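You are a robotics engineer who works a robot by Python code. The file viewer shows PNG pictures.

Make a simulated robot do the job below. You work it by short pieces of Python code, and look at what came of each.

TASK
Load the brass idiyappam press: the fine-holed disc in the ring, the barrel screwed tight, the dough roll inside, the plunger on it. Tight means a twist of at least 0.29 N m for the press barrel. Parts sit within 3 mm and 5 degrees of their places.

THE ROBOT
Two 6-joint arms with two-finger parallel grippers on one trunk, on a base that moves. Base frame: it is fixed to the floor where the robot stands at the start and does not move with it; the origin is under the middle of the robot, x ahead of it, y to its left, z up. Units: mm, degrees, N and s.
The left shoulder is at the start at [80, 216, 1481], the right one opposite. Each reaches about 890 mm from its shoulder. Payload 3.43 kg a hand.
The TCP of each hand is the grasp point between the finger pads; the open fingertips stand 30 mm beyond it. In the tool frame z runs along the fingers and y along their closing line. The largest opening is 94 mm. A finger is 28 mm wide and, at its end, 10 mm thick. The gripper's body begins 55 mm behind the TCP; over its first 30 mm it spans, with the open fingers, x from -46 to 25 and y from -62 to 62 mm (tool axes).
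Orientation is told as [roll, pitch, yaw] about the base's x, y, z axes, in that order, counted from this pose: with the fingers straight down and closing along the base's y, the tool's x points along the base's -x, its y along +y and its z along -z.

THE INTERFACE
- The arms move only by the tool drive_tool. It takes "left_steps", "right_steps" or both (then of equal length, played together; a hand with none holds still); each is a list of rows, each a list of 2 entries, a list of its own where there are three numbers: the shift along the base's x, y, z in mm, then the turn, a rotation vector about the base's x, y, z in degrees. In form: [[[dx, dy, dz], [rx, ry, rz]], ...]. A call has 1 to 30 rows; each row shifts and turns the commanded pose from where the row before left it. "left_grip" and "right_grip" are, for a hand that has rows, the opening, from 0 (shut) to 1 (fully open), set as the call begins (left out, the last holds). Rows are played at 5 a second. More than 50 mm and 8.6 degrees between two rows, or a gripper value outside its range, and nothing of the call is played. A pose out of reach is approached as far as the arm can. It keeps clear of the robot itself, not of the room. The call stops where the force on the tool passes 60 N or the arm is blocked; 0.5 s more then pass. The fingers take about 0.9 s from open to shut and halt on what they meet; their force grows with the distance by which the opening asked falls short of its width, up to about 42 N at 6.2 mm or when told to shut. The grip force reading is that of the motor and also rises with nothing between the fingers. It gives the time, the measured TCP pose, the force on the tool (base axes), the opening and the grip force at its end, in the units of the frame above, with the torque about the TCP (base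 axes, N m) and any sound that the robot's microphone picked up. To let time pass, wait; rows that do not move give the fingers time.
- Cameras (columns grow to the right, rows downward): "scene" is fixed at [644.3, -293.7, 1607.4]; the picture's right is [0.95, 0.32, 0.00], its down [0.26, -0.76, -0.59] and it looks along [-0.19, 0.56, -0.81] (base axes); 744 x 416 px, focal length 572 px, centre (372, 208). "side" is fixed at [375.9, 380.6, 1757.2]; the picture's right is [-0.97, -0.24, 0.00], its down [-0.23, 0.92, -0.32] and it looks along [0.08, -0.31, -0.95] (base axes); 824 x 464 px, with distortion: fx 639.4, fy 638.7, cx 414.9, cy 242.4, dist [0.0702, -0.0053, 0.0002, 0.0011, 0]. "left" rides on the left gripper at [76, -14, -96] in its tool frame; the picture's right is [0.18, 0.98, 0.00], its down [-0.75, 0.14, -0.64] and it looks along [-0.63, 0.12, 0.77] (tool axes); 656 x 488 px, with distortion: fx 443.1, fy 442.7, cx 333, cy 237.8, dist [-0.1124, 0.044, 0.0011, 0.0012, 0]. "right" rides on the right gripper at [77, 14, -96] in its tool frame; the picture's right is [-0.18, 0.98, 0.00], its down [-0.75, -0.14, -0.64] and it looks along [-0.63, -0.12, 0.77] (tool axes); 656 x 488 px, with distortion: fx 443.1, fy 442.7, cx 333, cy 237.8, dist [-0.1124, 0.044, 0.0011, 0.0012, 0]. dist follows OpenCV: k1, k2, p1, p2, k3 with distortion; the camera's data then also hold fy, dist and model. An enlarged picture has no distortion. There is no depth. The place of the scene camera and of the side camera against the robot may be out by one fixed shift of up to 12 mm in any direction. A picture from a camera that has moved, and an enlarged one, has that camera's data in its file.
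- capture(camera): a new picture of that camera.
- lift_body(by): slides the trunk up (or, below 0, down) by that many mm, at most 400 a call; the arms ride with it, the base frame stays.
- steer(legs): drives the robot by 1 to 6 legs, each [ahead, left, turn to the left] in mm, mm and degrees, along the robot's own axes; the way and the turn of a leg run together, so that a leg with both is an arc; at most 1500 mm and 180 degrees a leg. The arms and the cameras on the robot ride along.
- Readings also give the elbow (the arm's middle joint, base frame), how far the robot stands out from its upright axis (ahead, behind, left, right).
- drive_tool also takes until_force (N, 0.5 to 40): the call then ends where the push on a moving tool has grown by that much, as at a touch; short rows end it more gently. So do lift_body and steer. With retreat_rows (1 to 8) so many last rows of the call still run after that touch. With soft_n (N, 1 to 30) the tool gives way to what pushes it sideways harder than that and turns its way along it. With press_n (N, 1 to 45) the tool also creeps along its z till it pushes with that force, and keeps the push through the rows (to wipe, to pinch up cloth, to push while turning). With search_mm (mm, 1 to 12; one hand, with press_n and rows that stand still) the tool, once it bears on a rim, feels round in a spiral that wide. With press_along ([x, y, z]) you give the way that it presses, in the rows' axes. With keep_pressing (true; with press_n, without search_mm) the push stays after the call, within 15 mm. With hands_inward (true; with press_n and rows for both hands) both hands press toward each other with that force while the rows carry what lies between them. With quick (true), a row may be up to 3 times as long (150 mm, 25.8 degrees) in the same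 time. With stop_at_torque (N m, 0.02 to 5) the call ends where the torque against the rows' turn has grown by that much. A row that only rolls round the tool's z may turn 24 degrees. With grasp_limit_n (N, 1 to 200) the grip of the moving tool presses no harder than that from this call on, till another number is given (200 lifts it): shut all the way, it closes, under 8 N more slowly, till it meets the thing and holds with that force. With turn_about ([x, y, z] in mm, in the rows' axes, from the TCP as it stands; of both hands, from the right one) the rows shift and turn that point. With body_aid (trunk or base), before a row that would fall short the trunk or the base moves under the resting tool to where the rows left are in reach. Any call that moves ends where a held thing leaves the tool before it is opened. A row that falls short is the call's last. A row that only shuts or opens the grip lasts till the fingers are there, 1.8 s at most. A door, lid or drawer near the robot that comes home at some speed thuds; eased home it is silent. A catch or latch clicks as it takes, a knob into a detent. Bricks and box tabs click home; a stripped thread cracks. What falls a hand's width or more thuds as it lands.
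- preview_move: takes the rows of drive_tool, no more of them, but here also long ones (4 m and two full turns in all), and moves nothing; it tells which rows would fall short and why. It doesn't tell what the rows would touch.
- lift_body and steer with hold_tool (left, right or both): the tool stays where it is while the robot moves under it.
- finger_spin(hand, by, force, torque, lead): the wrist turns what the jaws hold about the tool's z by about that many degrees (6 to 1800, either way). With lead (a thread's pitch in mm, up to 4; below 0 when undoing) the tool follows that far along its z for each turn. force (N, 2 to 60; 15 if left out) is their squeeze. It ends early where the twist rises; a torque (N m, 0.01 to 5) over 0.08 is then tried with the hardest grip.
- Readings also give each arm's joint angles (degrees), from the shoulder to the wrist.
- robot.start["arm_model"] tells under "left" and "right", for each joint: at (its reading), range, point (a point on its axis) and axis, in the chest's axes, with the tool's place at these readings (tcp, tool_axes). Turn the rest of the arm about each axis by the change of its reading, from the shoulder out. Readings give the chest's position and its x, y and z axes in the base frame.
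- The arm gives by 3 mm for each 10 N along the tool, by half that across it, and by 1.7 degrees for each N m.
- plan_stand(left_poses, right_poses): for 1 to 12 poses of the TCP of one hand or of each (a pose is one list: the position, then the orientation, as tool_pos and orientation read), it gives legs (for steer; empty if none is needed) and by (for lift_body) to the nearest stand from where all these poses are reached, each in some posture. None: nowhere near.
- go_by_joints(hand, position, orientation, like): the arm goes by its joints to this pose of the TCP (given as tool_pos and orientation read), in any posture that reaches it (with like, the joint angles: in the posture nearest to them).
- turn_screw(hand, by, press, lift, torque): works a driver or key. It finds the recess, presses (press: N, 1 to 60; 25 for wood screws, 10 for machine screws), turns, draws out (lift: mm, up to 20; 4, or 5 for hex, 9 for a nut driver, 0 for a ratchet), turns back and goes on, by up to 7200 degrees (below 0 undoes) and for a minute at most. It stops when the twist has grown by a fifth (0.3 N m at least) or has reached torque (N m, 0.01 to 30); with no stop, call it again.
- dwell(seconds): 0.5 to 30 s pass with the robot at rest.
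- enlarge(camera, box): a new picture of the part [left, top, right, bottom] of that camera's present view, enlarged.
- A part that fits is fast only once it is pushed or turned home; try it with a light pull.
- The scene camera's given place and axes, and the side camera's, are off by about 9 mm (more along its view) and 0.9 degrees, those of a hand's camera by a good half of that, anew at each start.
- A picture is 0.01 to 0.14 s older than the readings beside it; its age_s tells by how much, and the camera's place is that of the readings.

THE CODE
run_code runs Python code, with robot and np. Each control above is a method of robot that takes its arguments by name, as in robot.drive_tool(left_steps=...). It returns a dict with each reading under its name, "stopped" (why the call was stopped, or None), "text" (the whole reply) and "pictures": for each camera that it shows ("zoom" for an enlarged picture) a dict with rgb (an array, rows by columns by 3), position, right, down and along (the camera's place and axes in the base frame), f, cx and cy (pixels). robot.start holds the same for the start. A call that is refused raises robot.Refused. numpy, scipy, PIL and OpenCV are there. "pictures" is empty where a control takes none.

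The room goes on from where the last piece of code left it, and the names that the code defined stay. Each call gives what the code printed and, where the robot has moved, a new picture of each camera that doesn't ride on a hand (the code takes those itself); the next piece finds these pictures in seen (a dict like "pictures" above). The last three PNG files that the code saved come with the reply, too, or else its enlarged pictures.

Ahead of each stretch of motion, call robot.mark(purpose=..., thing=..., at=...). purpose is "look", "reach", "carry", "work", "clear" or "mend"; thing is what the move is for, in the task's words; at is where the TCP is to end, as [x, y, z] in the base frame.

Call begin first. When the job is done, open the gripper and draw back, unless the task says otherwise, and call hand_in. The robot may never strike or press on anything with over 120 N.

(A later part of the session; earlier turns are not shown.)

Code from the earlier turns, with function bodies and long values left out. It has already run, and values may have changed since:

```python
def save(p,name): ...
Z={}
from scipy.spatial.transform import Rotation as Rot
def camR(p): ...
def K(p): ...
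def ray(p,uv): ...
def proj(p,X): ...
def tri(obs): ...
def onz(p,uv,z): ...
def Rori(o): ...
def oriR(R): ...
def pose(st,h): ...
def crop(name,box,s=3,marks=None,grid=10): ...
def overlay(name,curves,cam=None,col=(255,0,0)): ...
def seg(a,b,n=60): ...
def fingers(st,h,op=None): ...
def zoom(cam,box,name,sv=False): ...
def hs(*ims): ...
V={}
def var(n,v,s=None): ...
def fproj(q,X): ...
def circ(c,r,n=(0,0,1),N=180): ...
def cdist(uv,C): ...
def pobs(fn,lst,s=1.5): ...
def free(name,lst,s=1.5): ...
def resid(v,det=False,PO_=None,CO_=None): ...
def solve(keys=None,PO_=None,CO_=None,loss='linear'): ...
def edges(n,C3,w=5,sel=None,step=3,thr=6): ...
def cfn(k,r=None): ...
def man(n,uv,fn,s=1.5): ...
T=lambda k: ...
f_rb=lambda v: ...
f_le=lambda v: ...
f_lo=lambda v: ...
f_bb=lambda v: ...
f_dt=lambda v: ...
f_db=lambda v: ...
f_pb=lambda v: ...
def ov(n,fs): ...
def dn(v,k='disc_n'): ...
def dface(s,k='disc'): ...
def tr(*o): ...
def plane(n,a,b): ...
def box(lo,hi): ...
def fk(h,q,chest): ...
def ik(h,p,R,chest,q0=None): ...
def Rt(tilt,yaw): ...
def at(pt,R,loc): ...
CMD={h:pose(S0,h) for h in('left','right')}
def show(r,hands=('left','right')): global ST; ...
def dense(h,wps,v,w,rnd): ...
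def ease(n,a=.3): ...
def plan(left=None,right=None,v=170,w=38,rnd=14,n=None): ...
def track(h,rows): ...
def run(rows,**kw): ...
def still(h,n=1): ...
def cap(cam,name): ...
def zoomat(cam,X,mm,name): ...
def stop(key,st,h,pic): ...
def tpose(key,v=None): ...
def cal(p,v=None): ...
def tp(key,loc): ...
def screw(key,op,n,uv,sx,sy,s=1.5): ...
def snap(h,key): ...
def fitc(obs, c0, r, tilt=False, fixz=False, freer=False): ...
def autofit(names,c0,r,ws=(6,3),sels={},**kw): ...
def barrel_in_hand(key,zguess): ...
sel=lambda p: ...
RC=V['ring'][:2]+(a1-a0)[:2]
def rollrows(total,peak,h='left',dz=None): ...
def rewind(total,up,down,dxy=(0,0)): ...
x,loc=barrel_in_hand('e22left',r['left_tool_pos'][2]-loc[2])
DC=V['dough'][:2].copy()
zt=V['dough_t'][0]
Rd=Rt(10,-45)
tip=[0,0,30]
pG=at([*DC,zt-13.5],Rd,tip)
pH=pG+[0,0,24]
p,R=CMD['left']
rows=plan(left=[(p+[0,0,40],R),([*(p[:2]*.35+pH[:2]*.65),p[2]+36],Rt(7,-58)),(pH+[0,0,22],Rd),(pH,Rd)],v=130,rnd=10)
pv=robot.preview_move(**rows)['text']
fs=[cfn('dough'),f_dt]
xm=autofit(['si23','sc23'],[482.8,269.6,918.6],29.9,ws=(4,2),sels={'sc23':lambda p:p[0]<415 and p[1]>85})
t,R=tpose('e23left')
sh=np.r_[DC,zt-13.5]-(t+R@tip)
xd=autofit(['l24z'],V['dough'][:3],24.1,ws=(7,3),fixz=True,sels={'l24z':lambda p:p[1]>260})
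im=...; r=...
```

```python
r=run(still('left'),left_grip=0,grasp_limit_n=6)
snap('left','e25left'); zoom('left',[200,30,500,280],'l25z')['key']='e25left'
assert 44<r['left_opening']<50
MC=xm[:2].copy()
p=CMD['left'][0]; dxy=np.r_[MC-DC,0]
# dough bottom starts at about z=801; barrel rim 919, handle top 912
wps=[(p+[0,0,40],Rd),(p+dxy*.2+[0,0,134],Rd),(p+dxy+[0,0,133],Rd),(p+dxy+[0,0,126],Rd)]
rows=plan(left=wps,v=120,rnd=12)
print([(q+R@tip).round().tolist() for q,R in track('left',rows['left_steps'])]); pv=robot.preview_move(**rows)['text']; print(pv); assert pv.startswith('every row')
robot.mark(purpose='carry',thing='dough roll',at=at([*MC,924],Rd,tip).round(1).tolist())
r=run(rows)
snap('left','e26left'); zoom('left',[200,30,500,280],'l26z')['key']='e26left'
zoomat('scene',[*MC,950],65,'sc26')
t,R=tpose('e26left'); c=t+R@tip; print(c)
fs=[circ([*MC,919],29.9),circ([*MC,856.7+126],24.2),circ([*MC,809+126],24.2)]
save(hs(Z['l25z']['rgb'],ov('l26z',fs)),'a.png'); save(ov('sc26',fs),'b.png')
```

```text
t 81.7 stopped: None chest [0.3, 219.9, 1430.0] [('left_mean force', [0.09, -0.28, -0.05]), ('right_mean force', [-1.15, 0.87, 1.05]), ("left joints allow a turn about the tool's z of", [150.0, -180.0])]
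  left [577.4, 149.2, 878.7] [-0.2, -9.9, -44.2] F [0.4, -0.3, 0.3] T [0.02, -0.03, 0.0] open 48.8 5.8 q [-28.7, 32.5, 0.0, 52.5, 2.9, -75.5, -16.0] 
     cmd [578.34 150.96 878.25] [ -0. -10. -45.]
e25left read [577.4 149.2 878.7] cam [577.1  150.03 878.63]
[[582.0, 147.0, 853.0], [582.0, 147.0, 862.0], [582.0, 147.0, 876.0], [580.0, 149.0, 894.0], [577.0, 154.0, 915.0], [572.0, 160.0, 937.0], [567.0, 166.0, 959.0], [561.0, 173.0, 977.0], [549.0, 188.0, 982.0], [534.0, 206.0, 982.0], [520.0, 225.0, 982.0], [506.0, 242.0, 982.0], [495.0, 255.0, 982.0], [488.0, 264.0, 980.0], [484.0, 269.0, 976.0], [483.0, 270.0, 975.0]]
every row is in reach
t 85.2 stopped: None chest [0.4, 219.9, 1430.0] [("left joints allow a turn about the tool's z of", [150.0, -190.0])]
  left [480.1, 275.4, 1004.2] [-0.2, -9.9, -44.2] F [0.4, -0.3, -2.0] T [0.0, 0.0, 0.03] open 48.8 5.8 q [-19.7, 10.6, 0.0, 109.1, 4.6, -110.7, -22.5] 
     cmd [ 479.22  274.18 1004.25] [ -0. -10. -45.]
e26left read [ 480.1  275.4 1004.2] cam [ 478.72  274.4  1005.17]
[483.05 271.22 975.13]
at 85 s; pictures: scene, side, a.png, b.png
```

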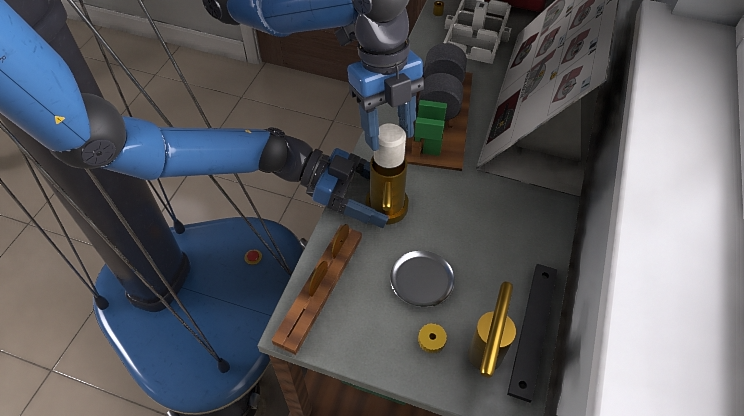

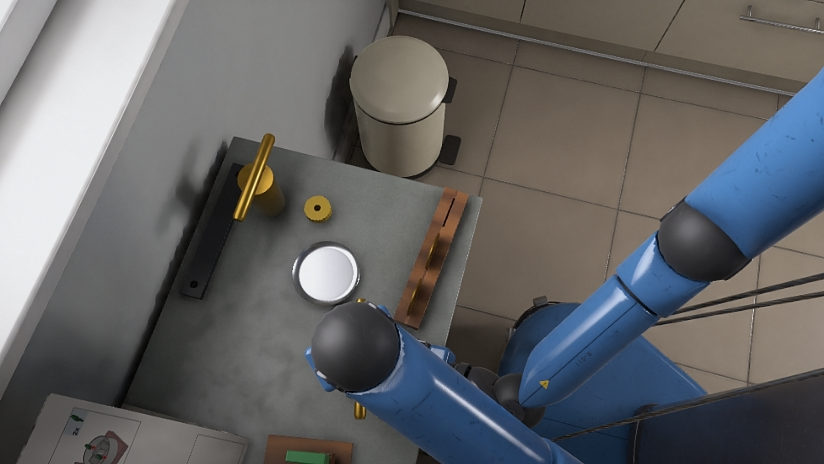

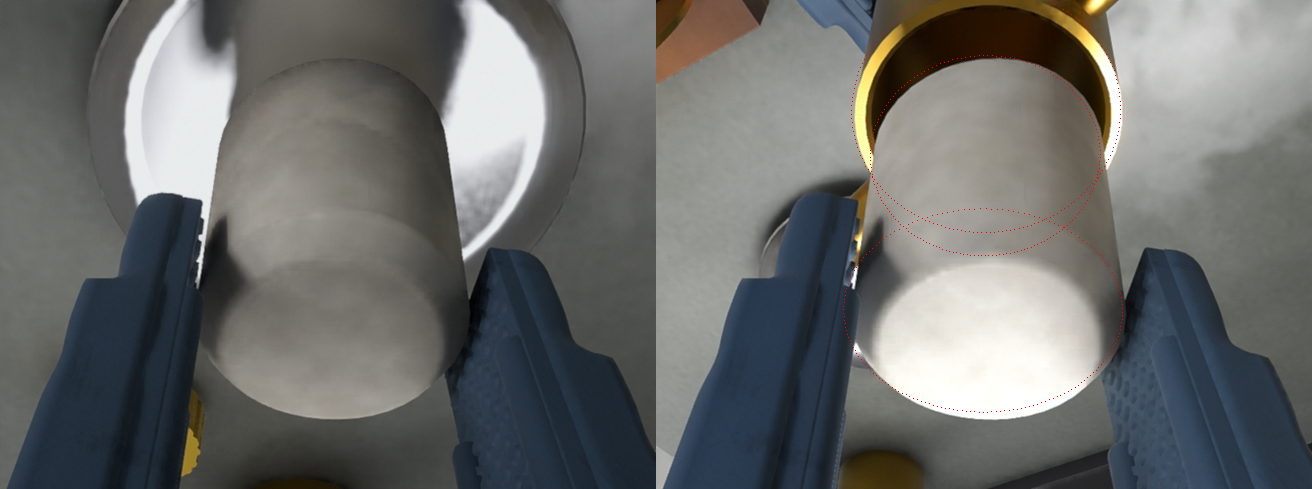

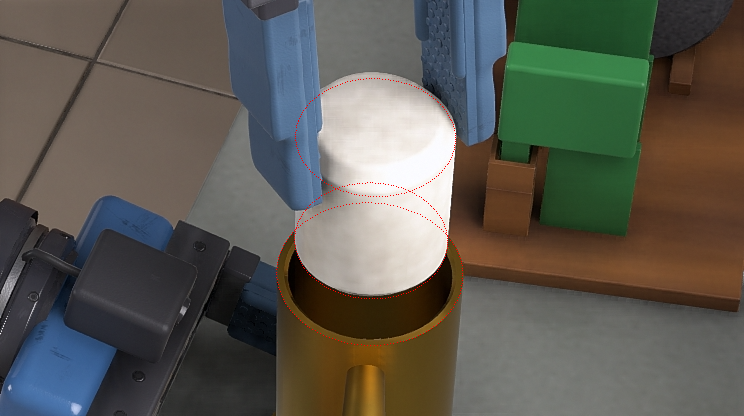

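```python
p=CMD['left'][0]
r=run(plan(left=[(p+[0,-.4,-52],Rd)],n=8),until_force=4)
zoomat('scene',[*MC,930],55,'sc27'); im=Z['sc27']['rgb']
if r['left_tool_pos'][2]<957:
    r=run(still('left'),left_grip=66/94); print([l for l in r['text'].split('\n') if not l.startswith(('left','right','chest'))])
    zoomat('scene',[*MC,930],55,'sc28'); im=hs(im,Z['sc28']['rgb'])
save(im,'a.png'); save(cap('left','_l'),'b.png')
zoom('scene',[455,270,545,385],'sc28p'); zoom('side',[215,125,345,235],'si28p')
save(hs(ov('sc28p',[cfn('pl'),f_pb]),ov('si28p',[cfn('pl'),f_pb])),'c.png')
```

```text
t 87.9 stopped: None chest [0.4, 219.9, 1430.0] [("left joints allow a turn about the tool's z of", [140.0, -190.0])]
  left [478.7, 273.6, 952.3] [-0.2, -9.8, -44.3] F [-0.5, -0.2, -1.1] T [0.0, 0.01, -0.03] open 48.8 6.0 q [-19.9, 8.1, 0.0, 102.5, 4.3, -101.6, -23.1] 
     cmd [479.22 273.78 952.25] [ -0. -10. -45.]
t 88.4 stopped: None chest [0.2, 219.9, 1430.0] [('left_mean force', [-0.33, -0.32, -0.63]), ('right_mean force', [-0.71, 0.92, 1.25]), ("left joints allow a turn about the tool's z of", [140.0, -190.0])]
  left [478.7, 273.7, 952.2] [-0.2, -9.9, -44.3] F [-0.9, 0.3, 0.3] T [0.05, -0.01, -0.04] open 65.7 0.0 q [-19.9, 8.1, 0.0, 102.5, 4.3, -101.6, -23.1] 
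     cmd [479.22 273.78 952.25] [ -0. -10. -45.]
['clock: 88.4', 'trunk travel left (down, up): [-763.0, 77.0]', 'robot x, y, heading: [3.3, 217.3, -0.1]', 'stands out: [523.0, 332.0, 338.0, 338.0]']
at 88 s; pictures: scene, side, a.png, b.png, c.png
```

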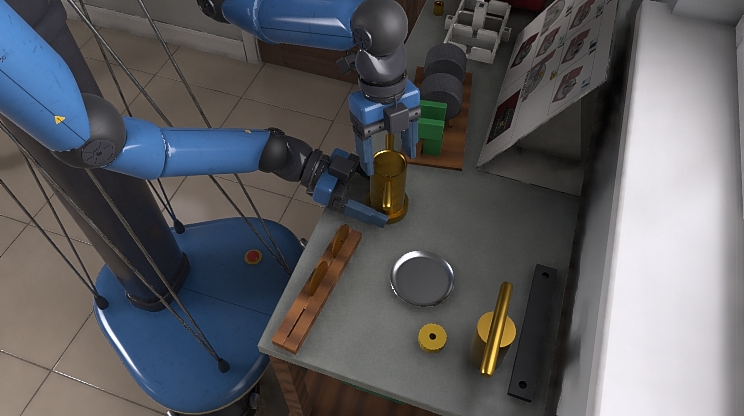

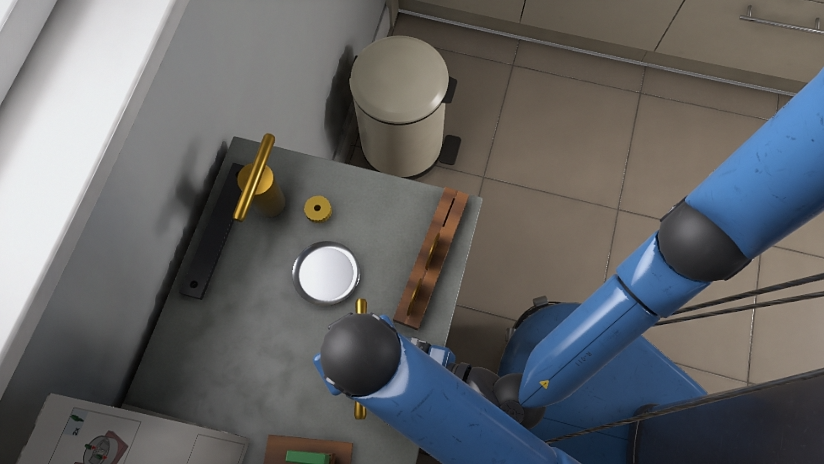

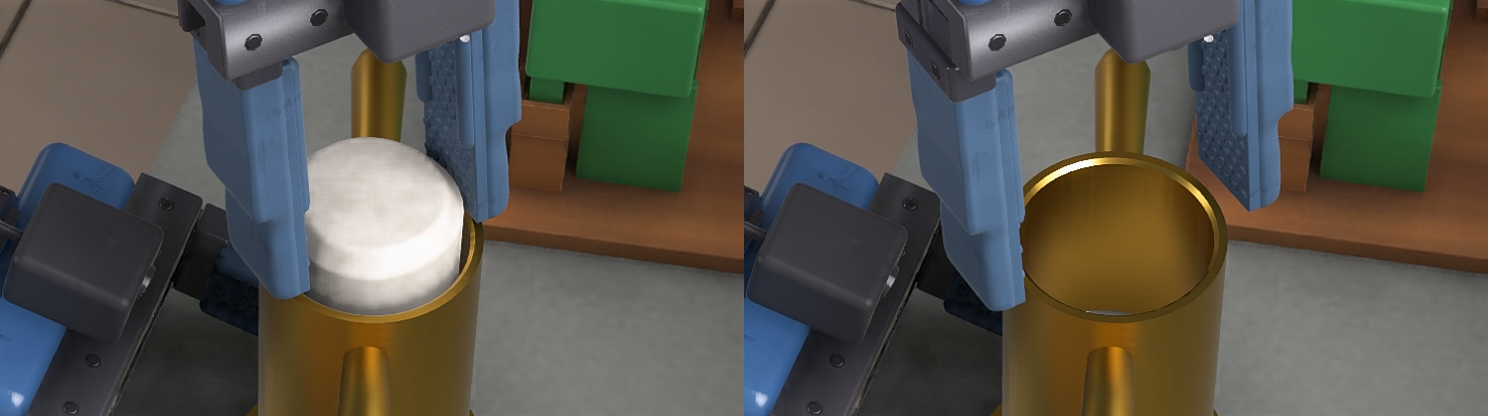

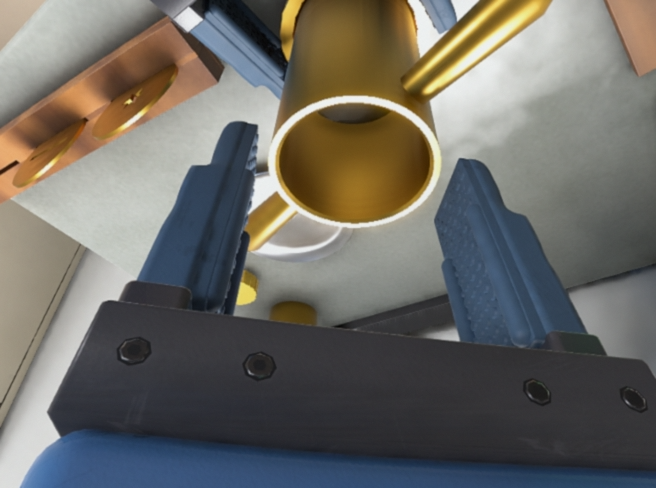

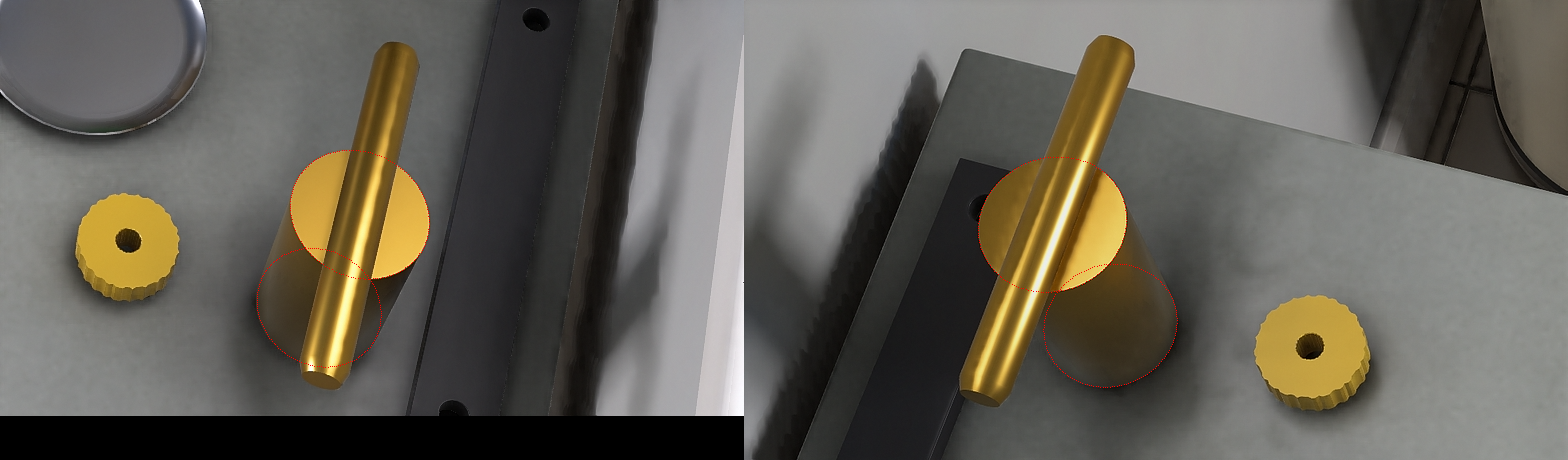

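```python
PC=V['pl'][:2].copy(); print(V['pl']); Rq=Rt(20,68); gP=[0,0,18]
qG=at([*PC,882.5],Rq,gP); qH=qG+[0,0,47]
ch=[0,219.5,1430]
print(ik('right',qG,Rq,ch),ik('right',at([*MC,882.5+134],Rq,gP),Rq,ch),ik('left',[500,480,1000],Rt(20,-75),ch))
pr,Rr=CMD['right']; pl_,Rl_=CMD['left']
rows=plan(right=[(pr+[-22,0,26],Rr),([412,268,885],Rt(73,0)),([418,205,962],Rt(60,5)),([530,105,990],Rt(42,32)),(qH+[0,0,24],Rq),(qH,Rq)],v=160,w=40,rnd=12)
n=len(rows['right_steps'])
rl=plan(left=[(pl_+[0,0,30],Rl_),([500,480,1000],Rt(20,-75))],v=150,rnd=10)['left_steps']
rows['left_steps']=rl+[[[0,0,0],[0,0,0]]]*(n-len(rl)); print(n,len(rl))
def cloud(h,op):
    s=1 if h=='right' else -1
    P=box([-14,op/2,-55],[14,op/2+16,30])+box([-14,-op/2-16,-55],[14,-op/2,30])+box([-27,-58,-110],[27,58,-55])+box([-47,-20,-112],[-24,20,-70])+box([60,s*10-18,-128],[105,s*10+18,-85])+box([-42,-42,-250],[42,42,-110])
    return np.vstack(P)[::4]
OBS={'barrel':np.vstack([circ([*MC,z],30,N=30) for z in np.linspace(800,919,15)]+[circ([*MC,816],38,N=30)]+[seg([MC[0]+5+a,191,b],[MC[0]-5+a,349,b],30) for a in(-7,7) for b in(897,911)]),
'rack':np.vstack([circ([428.9+8.5*i,80.4+74.4*i,832],29.6,(1,-.11,0),30) for i in(0,1)]+[seg(V[a],V[b],30) for a,b in(('rA','rD'),('rB','rC'),('rC','rD'))]),
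'table':np.array([[x,y,798.4] for x in np.arange(376,800,12) for y in np.arange(-30,500,12)]),
'plunger':np.vstack([circ([*PC,z],26,N=30) for z in np.linspace(800,894,8)]+[seg([PC[0]+a,-15,903],[PC[0]+a,125,903],30) for a in(-8,8)]),
'stones':np.vstack(box([470,395,800],[580,620,905])),'sill':np.vstack([seg([790,-200,z],[790,500,z],80) for z in (1000,1060,1120)]),'card':seg([614,405,804],[767,403,1060])}
from scipy.spatial import cKDTree
TR={k:cKDTree(v) for k,v in OBS.items()}
def clear(rows,ops):
    C={}
    for h in('left','right'):
        tk=track(h,rows[h+'_steps']) if h+'_steps' in rows else [CMD[h]]*len(list(rows.values())[0])
        C[h]=[cloud(h,ops[h])@R.T+p for p,R in tk]
        print(h,{k:int(min(T.query(c)[0].min() for c in C[h])) for k,T in TR.items()})
    print('barrel',[int(TR['barrel'].query(c)[0].min()) for c in C['right']])
    print('hands',[int(cKDTree(a).query(b)[0].min()) for a,b in zip(C['left'],C['right'])])
clear(rows,{'left':66,'right':88})
print(robot.preview_move(**rows)['text'])
```

```text
[704.85  54.81 894.05  26.02]
(array([  1.87,  55.14,   0.  ,  11.32,  21.49, -60.82, -79.47]), 1.6, 9.3) (array([ -27.6 ,   15.51,    0.  ,  106.15,   13.32, -105.76,  -34.97]), 0.0, 9.2) (array([  15.65,   12.82,    0.  ,  103.49,   22.14, -114.85,  -80.99]), 0.0, 0.2)
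24 11
left {'barrel': 9, 'rack': 94, 'table': 128, 'plunger': 241, 'stones': 52, 'sill': 232, 'card': 142}
right {'barrel': 4, 'rack': 16, 'table': 8, 'plunger': 27, 'stones': 62, 'sill': 32, 'card': 140}
barrel [5, 4, 8, 14, 20, 21, 12, 12, 22, 23, 30, 36, 42, 55, 69, 89, 112, 136, 158, 176, 186, 189, 188, 188]
hands [49, 58, 64, 67, 72, 69, 81, 114, 153, 187, 212, 233, 255, 277, 295, 313, 332, 349, 365, 379, 388, 392, 393, 394]
right hand would fall short: row 3, 4, 5, 22, 23 (row 3: the arm would meet the robot's body; short by 6.0 mm and 0.0 degrees; another posture of the arm reaches the last pose; with body_aid the robot looks for a place from which the rows are in reach)
at 88 s; pictures: scene, side
```

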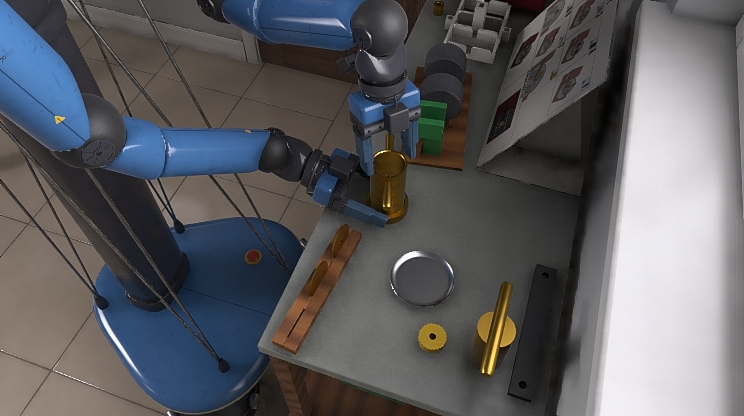

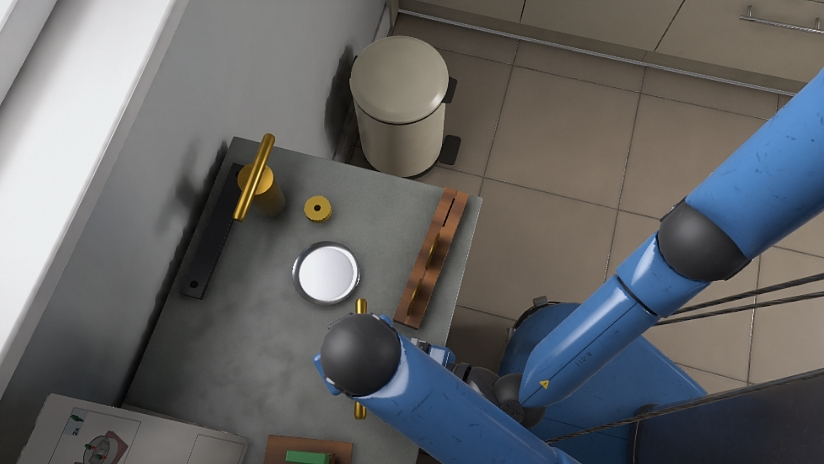

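```python
for tl,yw in((20,68),(26,64),(30,62),(34,62),(34,60),(38,62)):
    for g in([0,0,18],[4,0,20]):
        R_=Rt(tl,yw); q=at([*PC,884],R_,g)
        F=np.vstack(box([-14,26,-55],[14,40,30])+box([-14,-40,-55],[14,-26,30]))@R_.T+q
        print(tl,yw,g,ik('right',q,R_,ch)[0],ik('right',q+[0,0,47],R_,ch)[0][3].round(),'handle gap',(np.hypot(F[:,0]-705.2,F[:,2]-899).min()-8).round(1))
Rq=Rt(34,62); gP=[4,0,20]; qG=at([*PC,884],Rq,gP); qH=qG+[0,0,47]
rows=plan(right=[(pr+[-22,0,22],Rt(68,0)),([424,269,885],Rt(53,0)),([420,262,962],Rt(46,4)),([520,115,985],Rt(40,30)),(qH+[0,0,24],Rq),(qH,Rq)],v=160,w=40,rnd=12)
n=len(rows['right_steps'])
rl=plan(left=[(pl_+[0,0,30],Rl_),([520,480,995],Rt(20,-70))],v=190,rnd=10)['left_steps']
rows['left_steps']=rl+[[[0,0,0],[0,0,0]]]*(n-len(rl)); print(n,len(rl))
clear(rows,{'left':66,'right':88})
print(robot.preview_move(**rows)['text'])
print(robot.preview_move(right_steps=rows['right_steps']+[[[0,0,-25],[0,0,0]]]*2,left_steps=rows['left_steps']+[[[0,0,0],[0,0,0]]]*2)['text'])
```

```text
20 68 [0, 0, 18] [  1.88  54.71   0.    12.49  21.36 -61.61 -79.17] 41.0 handle gap 8.0
20 68 [4, 0, 20] [  1.61  55.     0.    12.49  21.28 -61.89 -78.79] 41.0 handle gap 9.6
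26 64 [0, 0, 18] [  3.63  46.57   0.    27.34  26.37 -65.84 -76.87] 46.0 handle gap 4.7
26 64 [4, 0, 20] [  3.38  46.35   0.    28.47  26.17 -66.55 -76.2 ] 46.0 handle gap 6.6
30 62 [0, 0, 18] [  4.74  43.71   0.    31.52  30.26 -65.69 -77.11] 48.0 handle gap 2.6
30 62 [4, 0, 20] [  4.51  43.49   0.    32.66  30.03 -66.38 -76.39] 49.0 handle gap 4.7
34 62 [0, 0, 18] [  5.96  42.91   0.    31.47  34.93 -64.83 -80.52] 48.0 handle gap 1.5
34 62 [4, 0, 20] [  5.76  42.6    0.    32.82  34.64 -65.58 -79.69] 49.0 handle gap 3.6
34 60 [0, 0, 18] [  5.79  41.24   0.    34.67  34.27 -64.9  -77.65] 50.0 handle gap 0.2
34 60 [4, 0, 20] [  5.59  41.04   0.    35.79  34.01 -65.55 -76.9 ] 51.0 handle gap 2.5
38 62 [0, 0, 18] [  7.15  42.58   0.    30.33  39.86 -63.83 -84.42] 48.0 handle gap 0.2
38 62 [4, 0, 20] [  6.96  42.11   0.    32.01  39.48 -64.65 -83.41] 49.0 handle gap 2.5
25 9
left {'barrel': 11, 'rack': 96, 'table': 131, 'plunger': 242, 'stones': 51, 'sill': 213, 'card': 129}
right {'barrel': 4, 'rack': 16, 'table': 8, 'plunger': 29, 'stones': 62, 'sill': 39, 'card': 140}
barrel [5, 4, 6, 13, 16, 19, 18, 22, 29, 18, 20, 24, 35, 39, 50, 66, 88, 113, 137, 159, 177, 188, 190, 190, 190]
hands [50, 60, 61, 67, 75, 93, 107, 118, 129, 147, 170, 194, 219, 245, 266, 283, 301, 320, 339, 355, 370, 379, 382, 383, 384]
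every row is in reach
every row is in reach
at 88 s; pictures: scene, side
```

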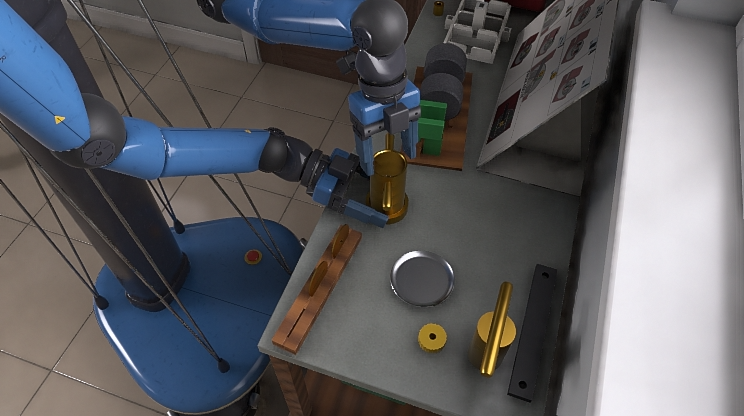

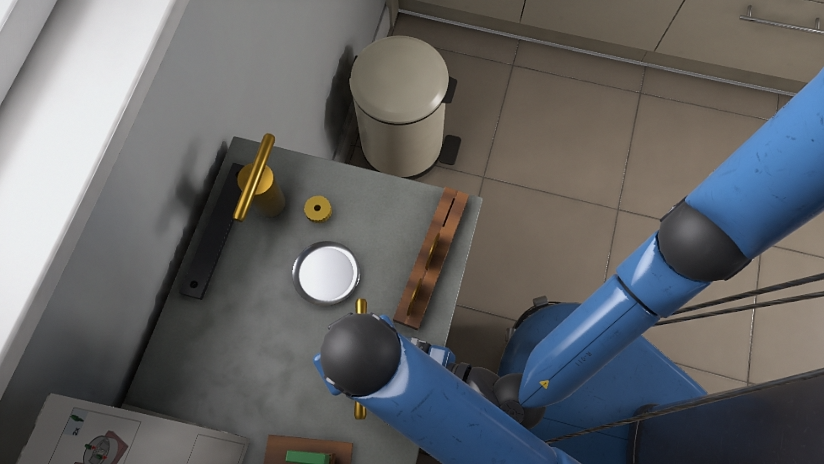

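```python
Rq=Rt(29,62); gP=[3,0,20]; qG=at([*PC,884],Rq,gP); qH=qG+[0,0,44]
rows=plan(right=[(pr+[-22,0,22],Rt(68,0)),([424,269,885],Rt(53,0)),([420,262,962],Rt(46,4)),([520,115,985],Rt(38,30)),(qH+[0,0,24],Rq),(qH,Rq)],v=160,w=40,rnd=12)
n=len(rows['right_steps']); rows['left_steps']=rl+[[[0,0,0],[0,0,0]]]*(n-len(rl))
clear(rows,{'left':66,'right':88})
pv=robot.preview_move(right_steps=rows['right_steps']+[[[0,0,-23],[0,0,0]]]*2,left_steps=rows['left_steps']+[[[0,0,0],[0,0,0]]]*2)['text']; print(pv); assert pv.startswith('every row')
robot.mark(purpose='clear',thing='ring (right hand), dough roll (left hand)',at=[424.0,269.0,885.0])
r=run(still('right'),right_grip=88/94)
robot.mark(purpose='reach',thing='plunger',at=qG.round(1).tolist())
r=run(rows)
snap('right','e29right'); snap('left','e29left'); zoom('right',[190,10,520,270],'r29z')['key']='e29right'
zoomat('side',[*MC,890],50,'si29'); zoomat('scene',[*MC,880],75,'sc29')
save(hs(ov('r29z',[cfn('pl'),f_pb]),ov('e29left_p',[circ([*MC,919],29.9)])),'a.png'); save(hs(ov('si29',[circ([*MC,919],29.9)]),ov('sc29',[circ([*MC,919],29.9)])),'b.png')
```

```text
left {'barrel': 11, 'rack': 96, 'table': 131, 'plunger': 242, 'stones': 51, 'sill': 213, 'card': 129}
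right {'barrel': 4, 'rack': 16, 'table': 8, 'plunger': 27, 'stones': 62, 'sill': 38, 'card': 140}
barrel [5, 4, 6, 13, 16, 19, 18, 22, 28, 18, 19, 24, 35, 39, 49, 66, 88, 113, 136, 158, 177, 187, 190, 190, 190]
hands [50, 60, 61, 67, 75, 93, 107, 118, 129, 147, 170, 194, 219, 245, 267, 283, 301, 321, 339, 356, 370, 380, 383, 384, 385]
every row is in reach
t 89.2 stopped: None chest [0.6, 219.7, 1429.9] [('left_mean force', [0.15, -0.07, 0.09]), ('right_mean force', [-0.33, 0.45, 0.87]), ("right joints allow a turn about the tool's z of", [50.0, -290.0])]
  right [466.5, 269.5, 821.9] [0.9, -75.8, -1.5] F [0.1, 0.4, -0.7] T [0.02, -0.01, -0.02] open 88.7 0.1 q [-55.1, 7.0, 0.0, 50.2, -96.6, -53.6, 120.8] 
     cmd [467.25 272.41 823.38] [  0.74 -76.1   -0.91]
t 94.5 stopped: None chest [-0.2, 218.5, 1431.1] [("left joints allow a turn about the tool's z of", [90.0, -240.0]), ("right joints allow a turn about the tool's z of", [240.0, -100.0])]
  right [701.4, 44.7, 947.8] [-0.2, -29.0, 61.8] F [0.0, 0.1, -0.2] T [-0.01, 0.01, -0.01] open 88.7 0.1 q [4.3, 39.5, 0.0, 48.4, 27.0, -76.5, -69.7] 
     cmd [701.53  48.57 946.95] [ -0. -29.  62.]
  left [519.8, 479.5, 994.7] [-0.3, -19.9, -69.2] F [-0.1, -0.1, -0.2] T [-0.03, 0.01, 0.02] open 65.7 0.0 q [15.0, 14.3, 0.0, 100.4, 21.3, -111.3, -75.7] 
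     cmd [520. 480. 995.] [ -0. -20. -70.]
e29right read [701.4  44.7 947.8] cam [700.59  46.8  947.38]
e29left read [519.8 479.5 994.7] cam [519.72 479.11 995.  ]
at 95 s; pictures: scene, side, a.png, b.png
```

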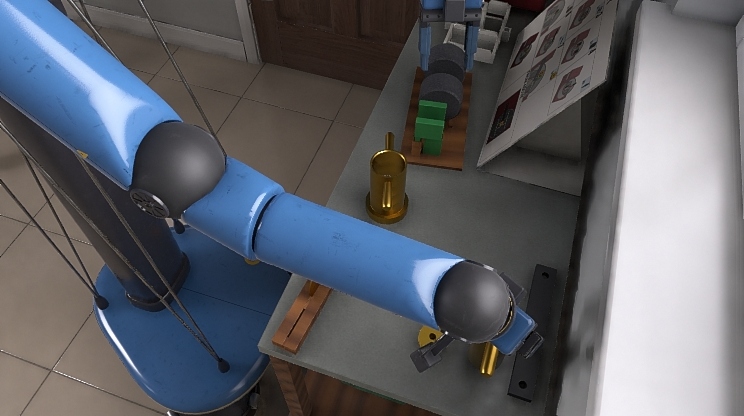

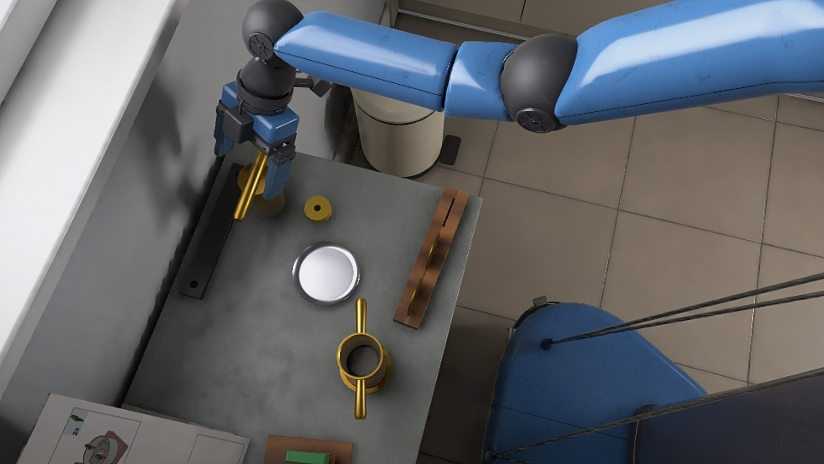

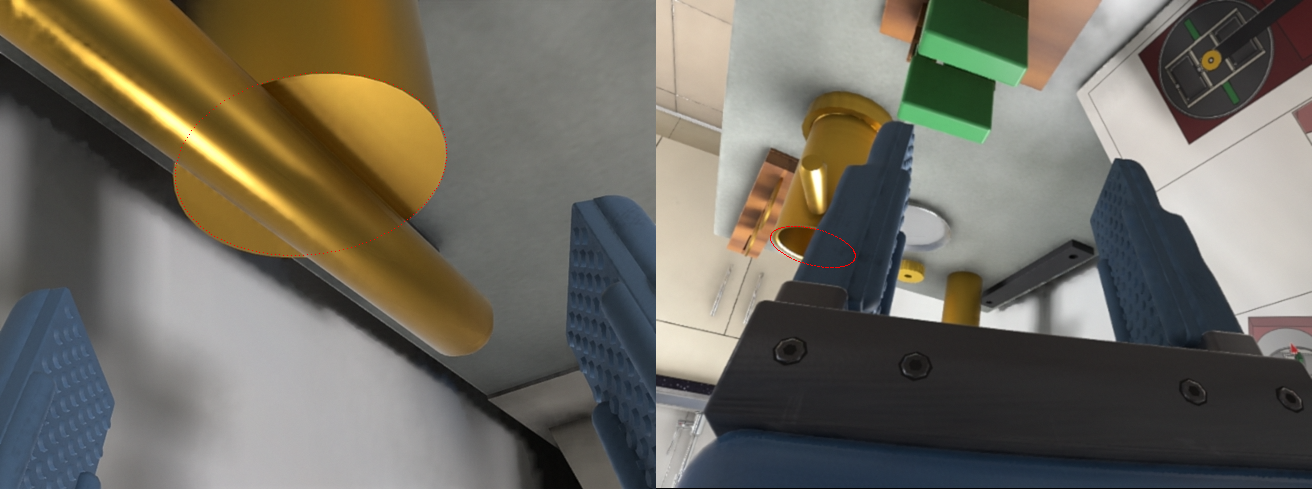

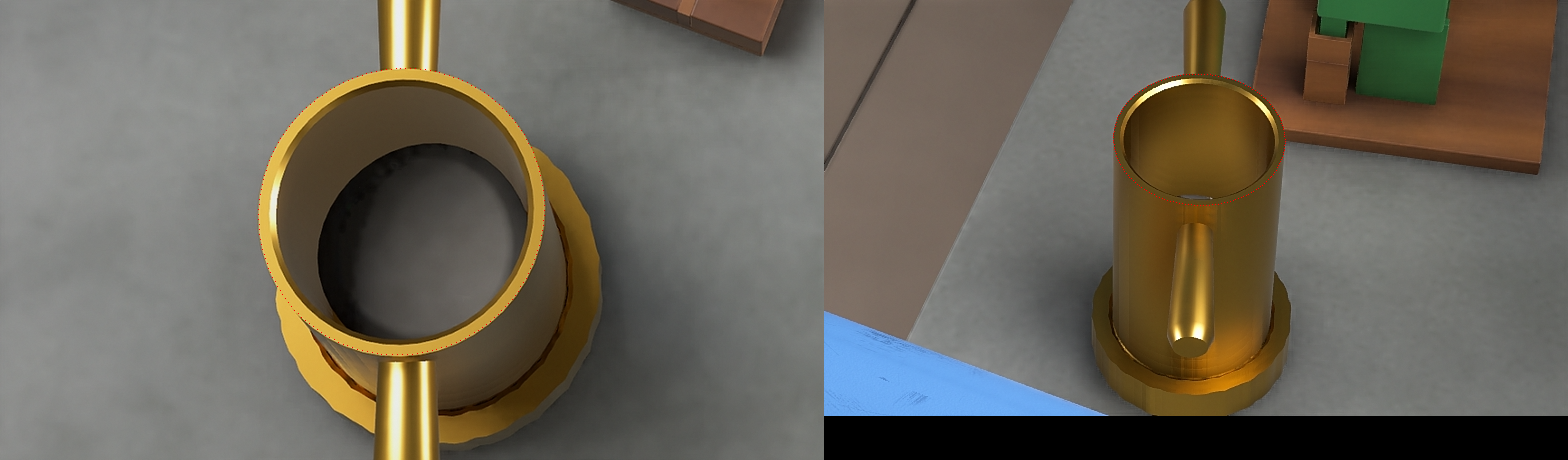

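```python
xm=autofit(['si29','sc29'],[*MC,919],29.9,ws=(3,2)); MC=xm[:2].copy()
autofit(['si29'],[*MC,918],26.6,ws=(3,2),fixz=True,freer=True,sels={'si29':lambda p:p[1]>150})
xp=autofit(['r29z'],V['pl'][:3],26.0,ws=(5,2),fixz=True,sels={'r29z':lambda p:(p[0]>275 and p[1]<205) or (p[0]<280 and p[1]>185)})
t,R=tpose('e29right'); sh=np.r_[xp[:2],884]-(t+R@gP); print(sh)
r=run(plan(right=[(CMD['right'][0]+sh,Rq)],n=4),right_grip=72/94)
snap('right','e30right'); zoom('right',[190,50,520,310],'r30z')['key']='e30right'
xp=autofit(['r30z'],V['pl'][:3],26.0,ws=(9,4,2)); t,R=tpose('e30right'); print(np.r_[xp[:2],xp[2]-10]-(t+R@gP))
im=ov('r30z',[circ(xp[:3],26)])
zoom('side',[215,125,345,235],'si30p')
save(hs(im,ov('si30p',[cfn('pl'),f_pb])),'a.png')
```

```text
fit [482.46 270.32 918.95  -0.     0.    30.01] n [86, 61] med res 0.1
  fit [482.46 270.31 918.96  -0.     0.    30.  ] n [86, 63] med res 0.03
  fit [482.42 270.35 918.     0.     0.    26.45] n [58] med res 0.11
  fit [482.42 270.36 918.     0.     0.    26.45] n [59] med res 0.02
  fit [705.18  55.   894.05  -0.    -0.    26.  ] n [51] med res 0.51
  fit [705.12  55.04 894.05  -0.    -0.    26.  ] n [35] med res 0.23
[  0.7    3.09 -44.65]
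t 95.7 stopped: None chest [-0.3, 218.6, 1431.1] [("right joints allow a turn about the tool's z of", [240.0, -90.0])]
  right [701.3, 48.3, 901.1] [-0.2, -29.0, 61.5] F [-1.1, 0.6, -0.1] T [-0.02, 0.0, 0.04] open 71.6 0.2 q [4.1, 43.4, 0.0, 32.6, 28.9, -65.9, -75.4] 
     cmd [702.23  51.65 902.3 ] [ -0. -29.  62.]
e30right read [701.3  48.3 901.1] cam [701.17  49.5  901.47]
  fit [704.83  55.06 894.16  -0.     0.    26.  ] n [63] med res 0.23
  fit [704.83  55.07 894.15  -0.     0.    26.  ] n [52] med res 0.22
  fit [704.85  55.07 894.14  -0.     0.    26.  ] n [44] med res 0.07
[ 0.18 -0.02  1.8 ]
at 96 s; pictures: scene, side, a.png
```

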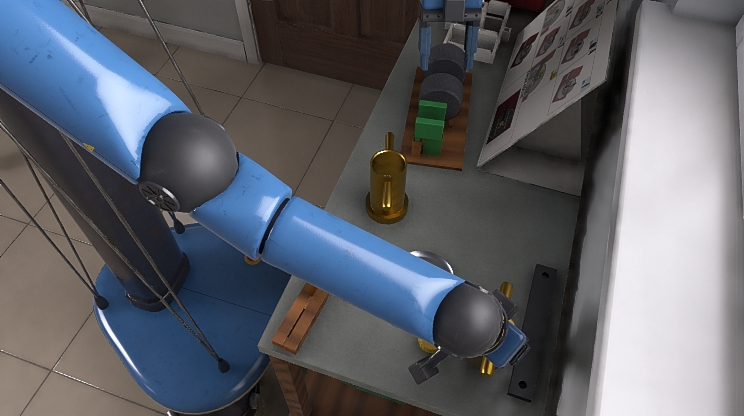

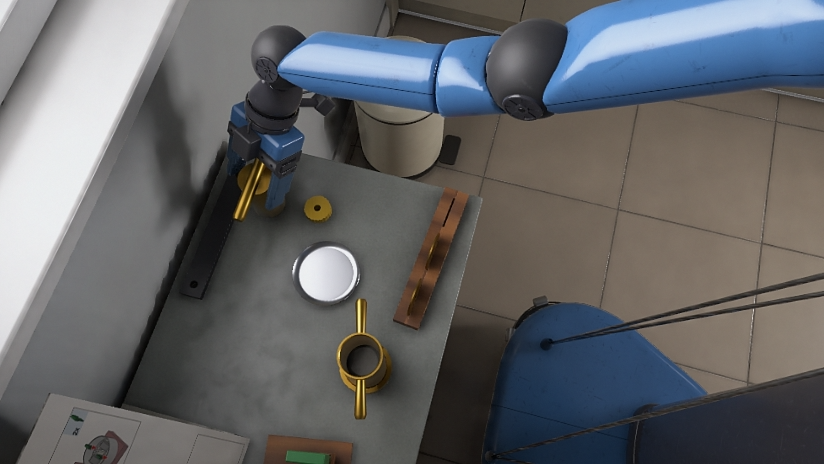

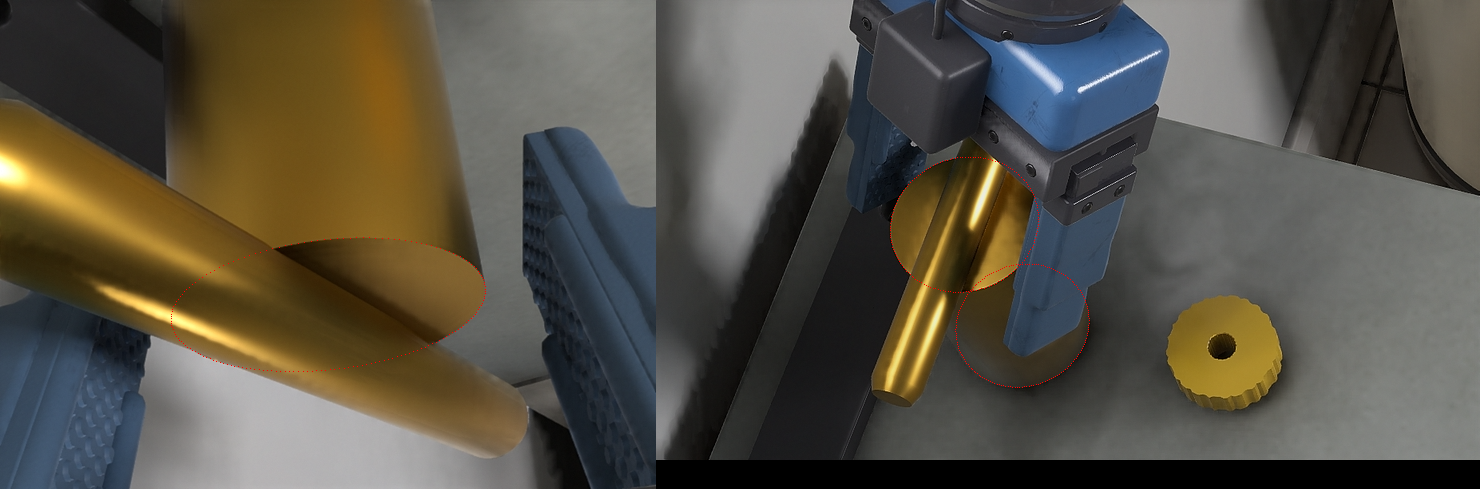

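```python
r=run(still('right'),right_grip=0,grasp_limit_n=200); assert 48<r['right_opening']<53.5
p=CMD['right'][0]; dxy=np.r_[MC-PC,0]
Rq2=Rot.from_euler('z',0,degrees=True).as_matrix()@Rq
rows=plan(right=[(p+[0,0,35],Rq),(p+dxy*.42+[0,0,142],Rq),(p+dxy+[0,0,140],Rq),(p+dxy+[0,0,129],Rq)],v=150,rnd=14)
print([(q+R@gP).round().tolist() for q,R in track('right',rows['right_steps'])]); clear(rows,{'left':66,'right':52})
pv=robot.preview_move(**rows)['text']; print(pv); assert pv.startswith('every row')
robot.mark(purpose='carry',thing='plunger',at=at([*MC,949],Rq,gP).round(1).tolist())
r=run(rows)
snap('right','e31right'); snap('left','e31left')
zoomat('scene',[*MC,960],85,'sc31'); zoomat('side',[*MC,970],60,'si31'); zoomat('left',[*MC,930],55,'l31z')['key']='e31left'
t,R=tpose('e31right'); c=t+R@gP; print(c)
fs=[circ([*MC,919],30),circ([*MC,c[2]+11.8],26),circ([*MC,c[2]+11.8-95.6],26)]
save(hs(ov('sc31',fs),ov('si31',fs)),'a.png'); save(hs(ov('e31right_p',fs),ov('l31z',fs)),'b.png')
```

```text
t 97.0 stopped: None chest [-0.5, 218.7, 1431.1] [('left_mean force', [0.17, -0.25, 0.13]), ('right_mean force', [-0.03, 0.24, 0.37]), ("right joints allow a turn about the tool's z of", [240.0, -90.0])]
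  right [701.8, 48.4, 901.6] [-0.3, -29.0, 61.7] F [0.0, 0.7, 1.2] T [-0.04, 0.03, -0.01] open 51.0 42.2 q [4.1, 43.4, 0.0, 32.8, 28.8, -66.0, -75.3] 
     cmd [702.23  51.65 902.3 ] [ -0. -29.  62.]
[[706.0, 58.0, 888.0], [705.0, 58.0, 899.0], [703.0, 60.0, 913.0], [695.0, 68.0, 929.0], [681.0, 81.0, 946.0], [665.0, 97.0, 965.0], [648.0, 113.0, 984.0], [632.0, 129.0, 1003.0], [615.0, 146.0, 1020.0], [595.0, 165.0, 1025.0], [574.0, 186.0, 1025.0], [552.0, 207.0, 1024.0], [531.0, 227.0, 1024.0], [512.0, 245.0, 1024.0], [498.0, 259.0, 1023.0], [489.0, 268.0, 1020.0], [484.0, 272.0, 1015.0], [483.0, 273.0, 1012.0]]
left {'barrel': 110, 'rack': 292, 'table': 163, 'plunger': 376, 'stones': 57, 'sill': 213, 'card': 139}
right {'barrel': 79, 'rack': 177, 'table': 75, 'plunger': 1, 'stones': 136, 'sill': 40, 'card': 223}
barrel [201, 203, 203, 193, 176, 158, 143, 134, 128, 118, 107, 95, 91, 91, 90, 86, 81, 79]
hands [400, 399, 394, 382, 364, 342, 321, 301, 282, 259, 233, 208, 185, 167, 154, 145, 140, 139]
every row is in reach
t 101.0 stopped: None chest [-0.1, 218.8, 1431.1] [("right joints allow a turn about the tool's z of", [200.0, -140.0])]
  right [479.4, 265.3, 1030.9] [-0.1, -28.9, 61.6] F [0.1, -1.2, -3.1] T [-0.01, -0.04, 0.03] open 51.0 41.8 q [-26.5, 10.1, 0.0, 110.4, 16.1, -95.8, -30.0] 
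     cmd [ 479.84  267.15 1031.3 ] [ -0. -29.  62.]
e31right read [ 479.4  265.3 1030.9] cam [ 478.37  266.4  1030.92]
e31left read [520.9 480.  995.9] cam [519.28 480.63 995.18]
[ 482.3   272.03 1011.96]
at 101 s; pictures: scene, side, a.png, b.png
```

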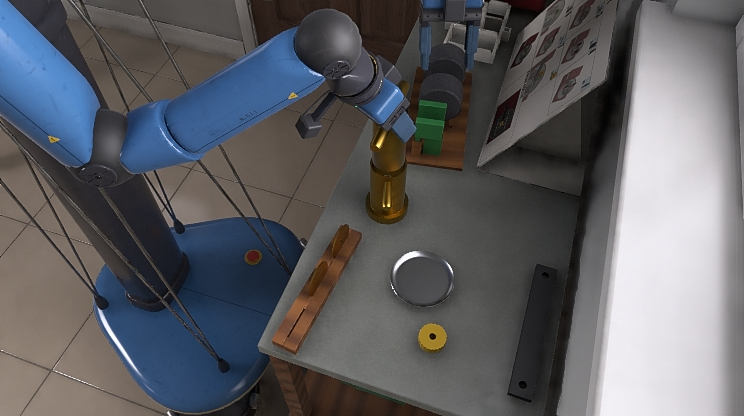

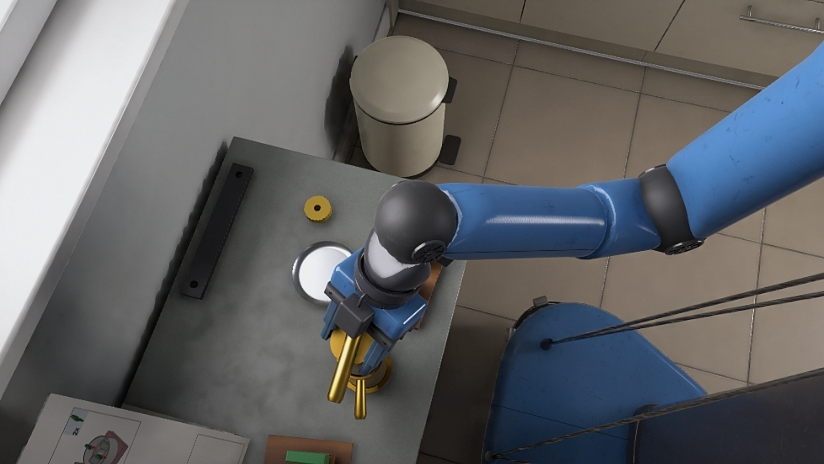

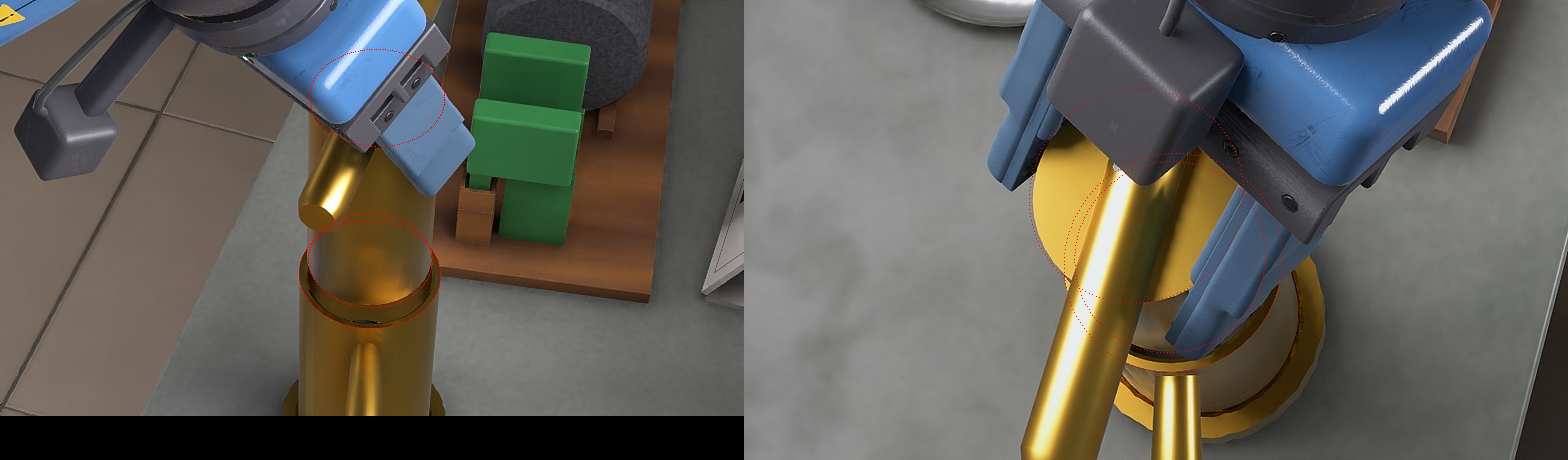

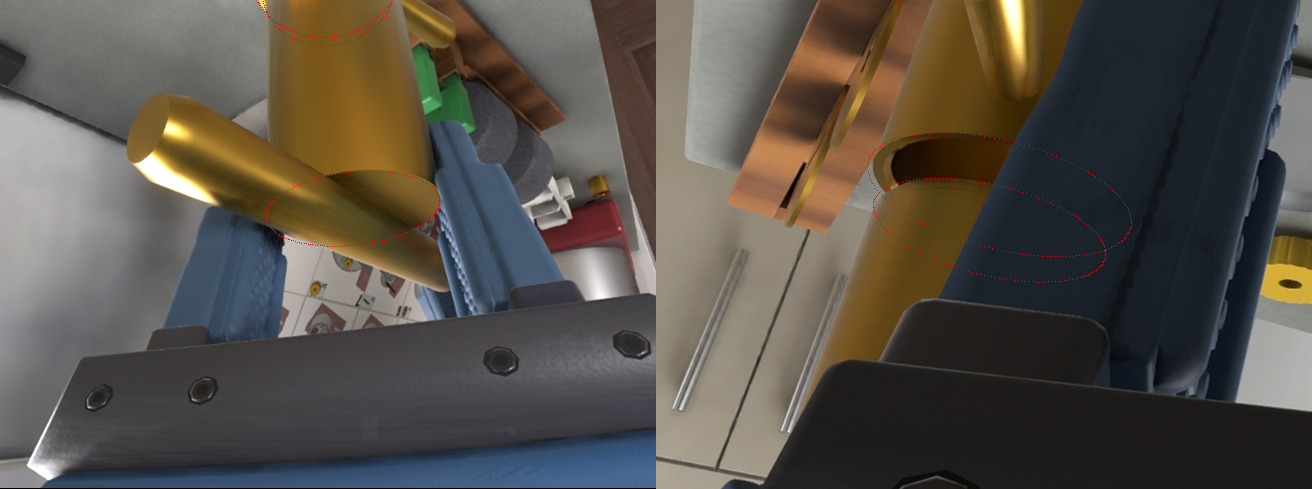

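```python
zt_=c[2]+11.8
xt=autofit(['si31'],[*MC,zt_],26.0,ws=(4,2),fixz=True,sels={'si31':lambda p:(p[0]<320 and p[1]>165) or (400<p[0]<445 and p[1]>280)})
zoomat('scene',[*MC,925],36,'sc31b'); zoomat('side',[*MC,925],40,'si31b')
fs=[circ([*MC,919],30),circ([*MC,zt_-95.6],26)]
save(hs(ov('sc31b',fs),ov('si31b',fs)),'a.png'); save(hs(Z['sc31b']['rgb'],Z['si31b']['rgb']),'b.png')
```

```text
fit [ 481.69  270.07 1023.76   -0.      0.     26.  ] n [20] med res 0.13
  fit [ 481.67  270.09 1023.76   -0.      0.     26.  ] n [22] med res 0.09
at 101 s; pictures: a.png, b.png
```

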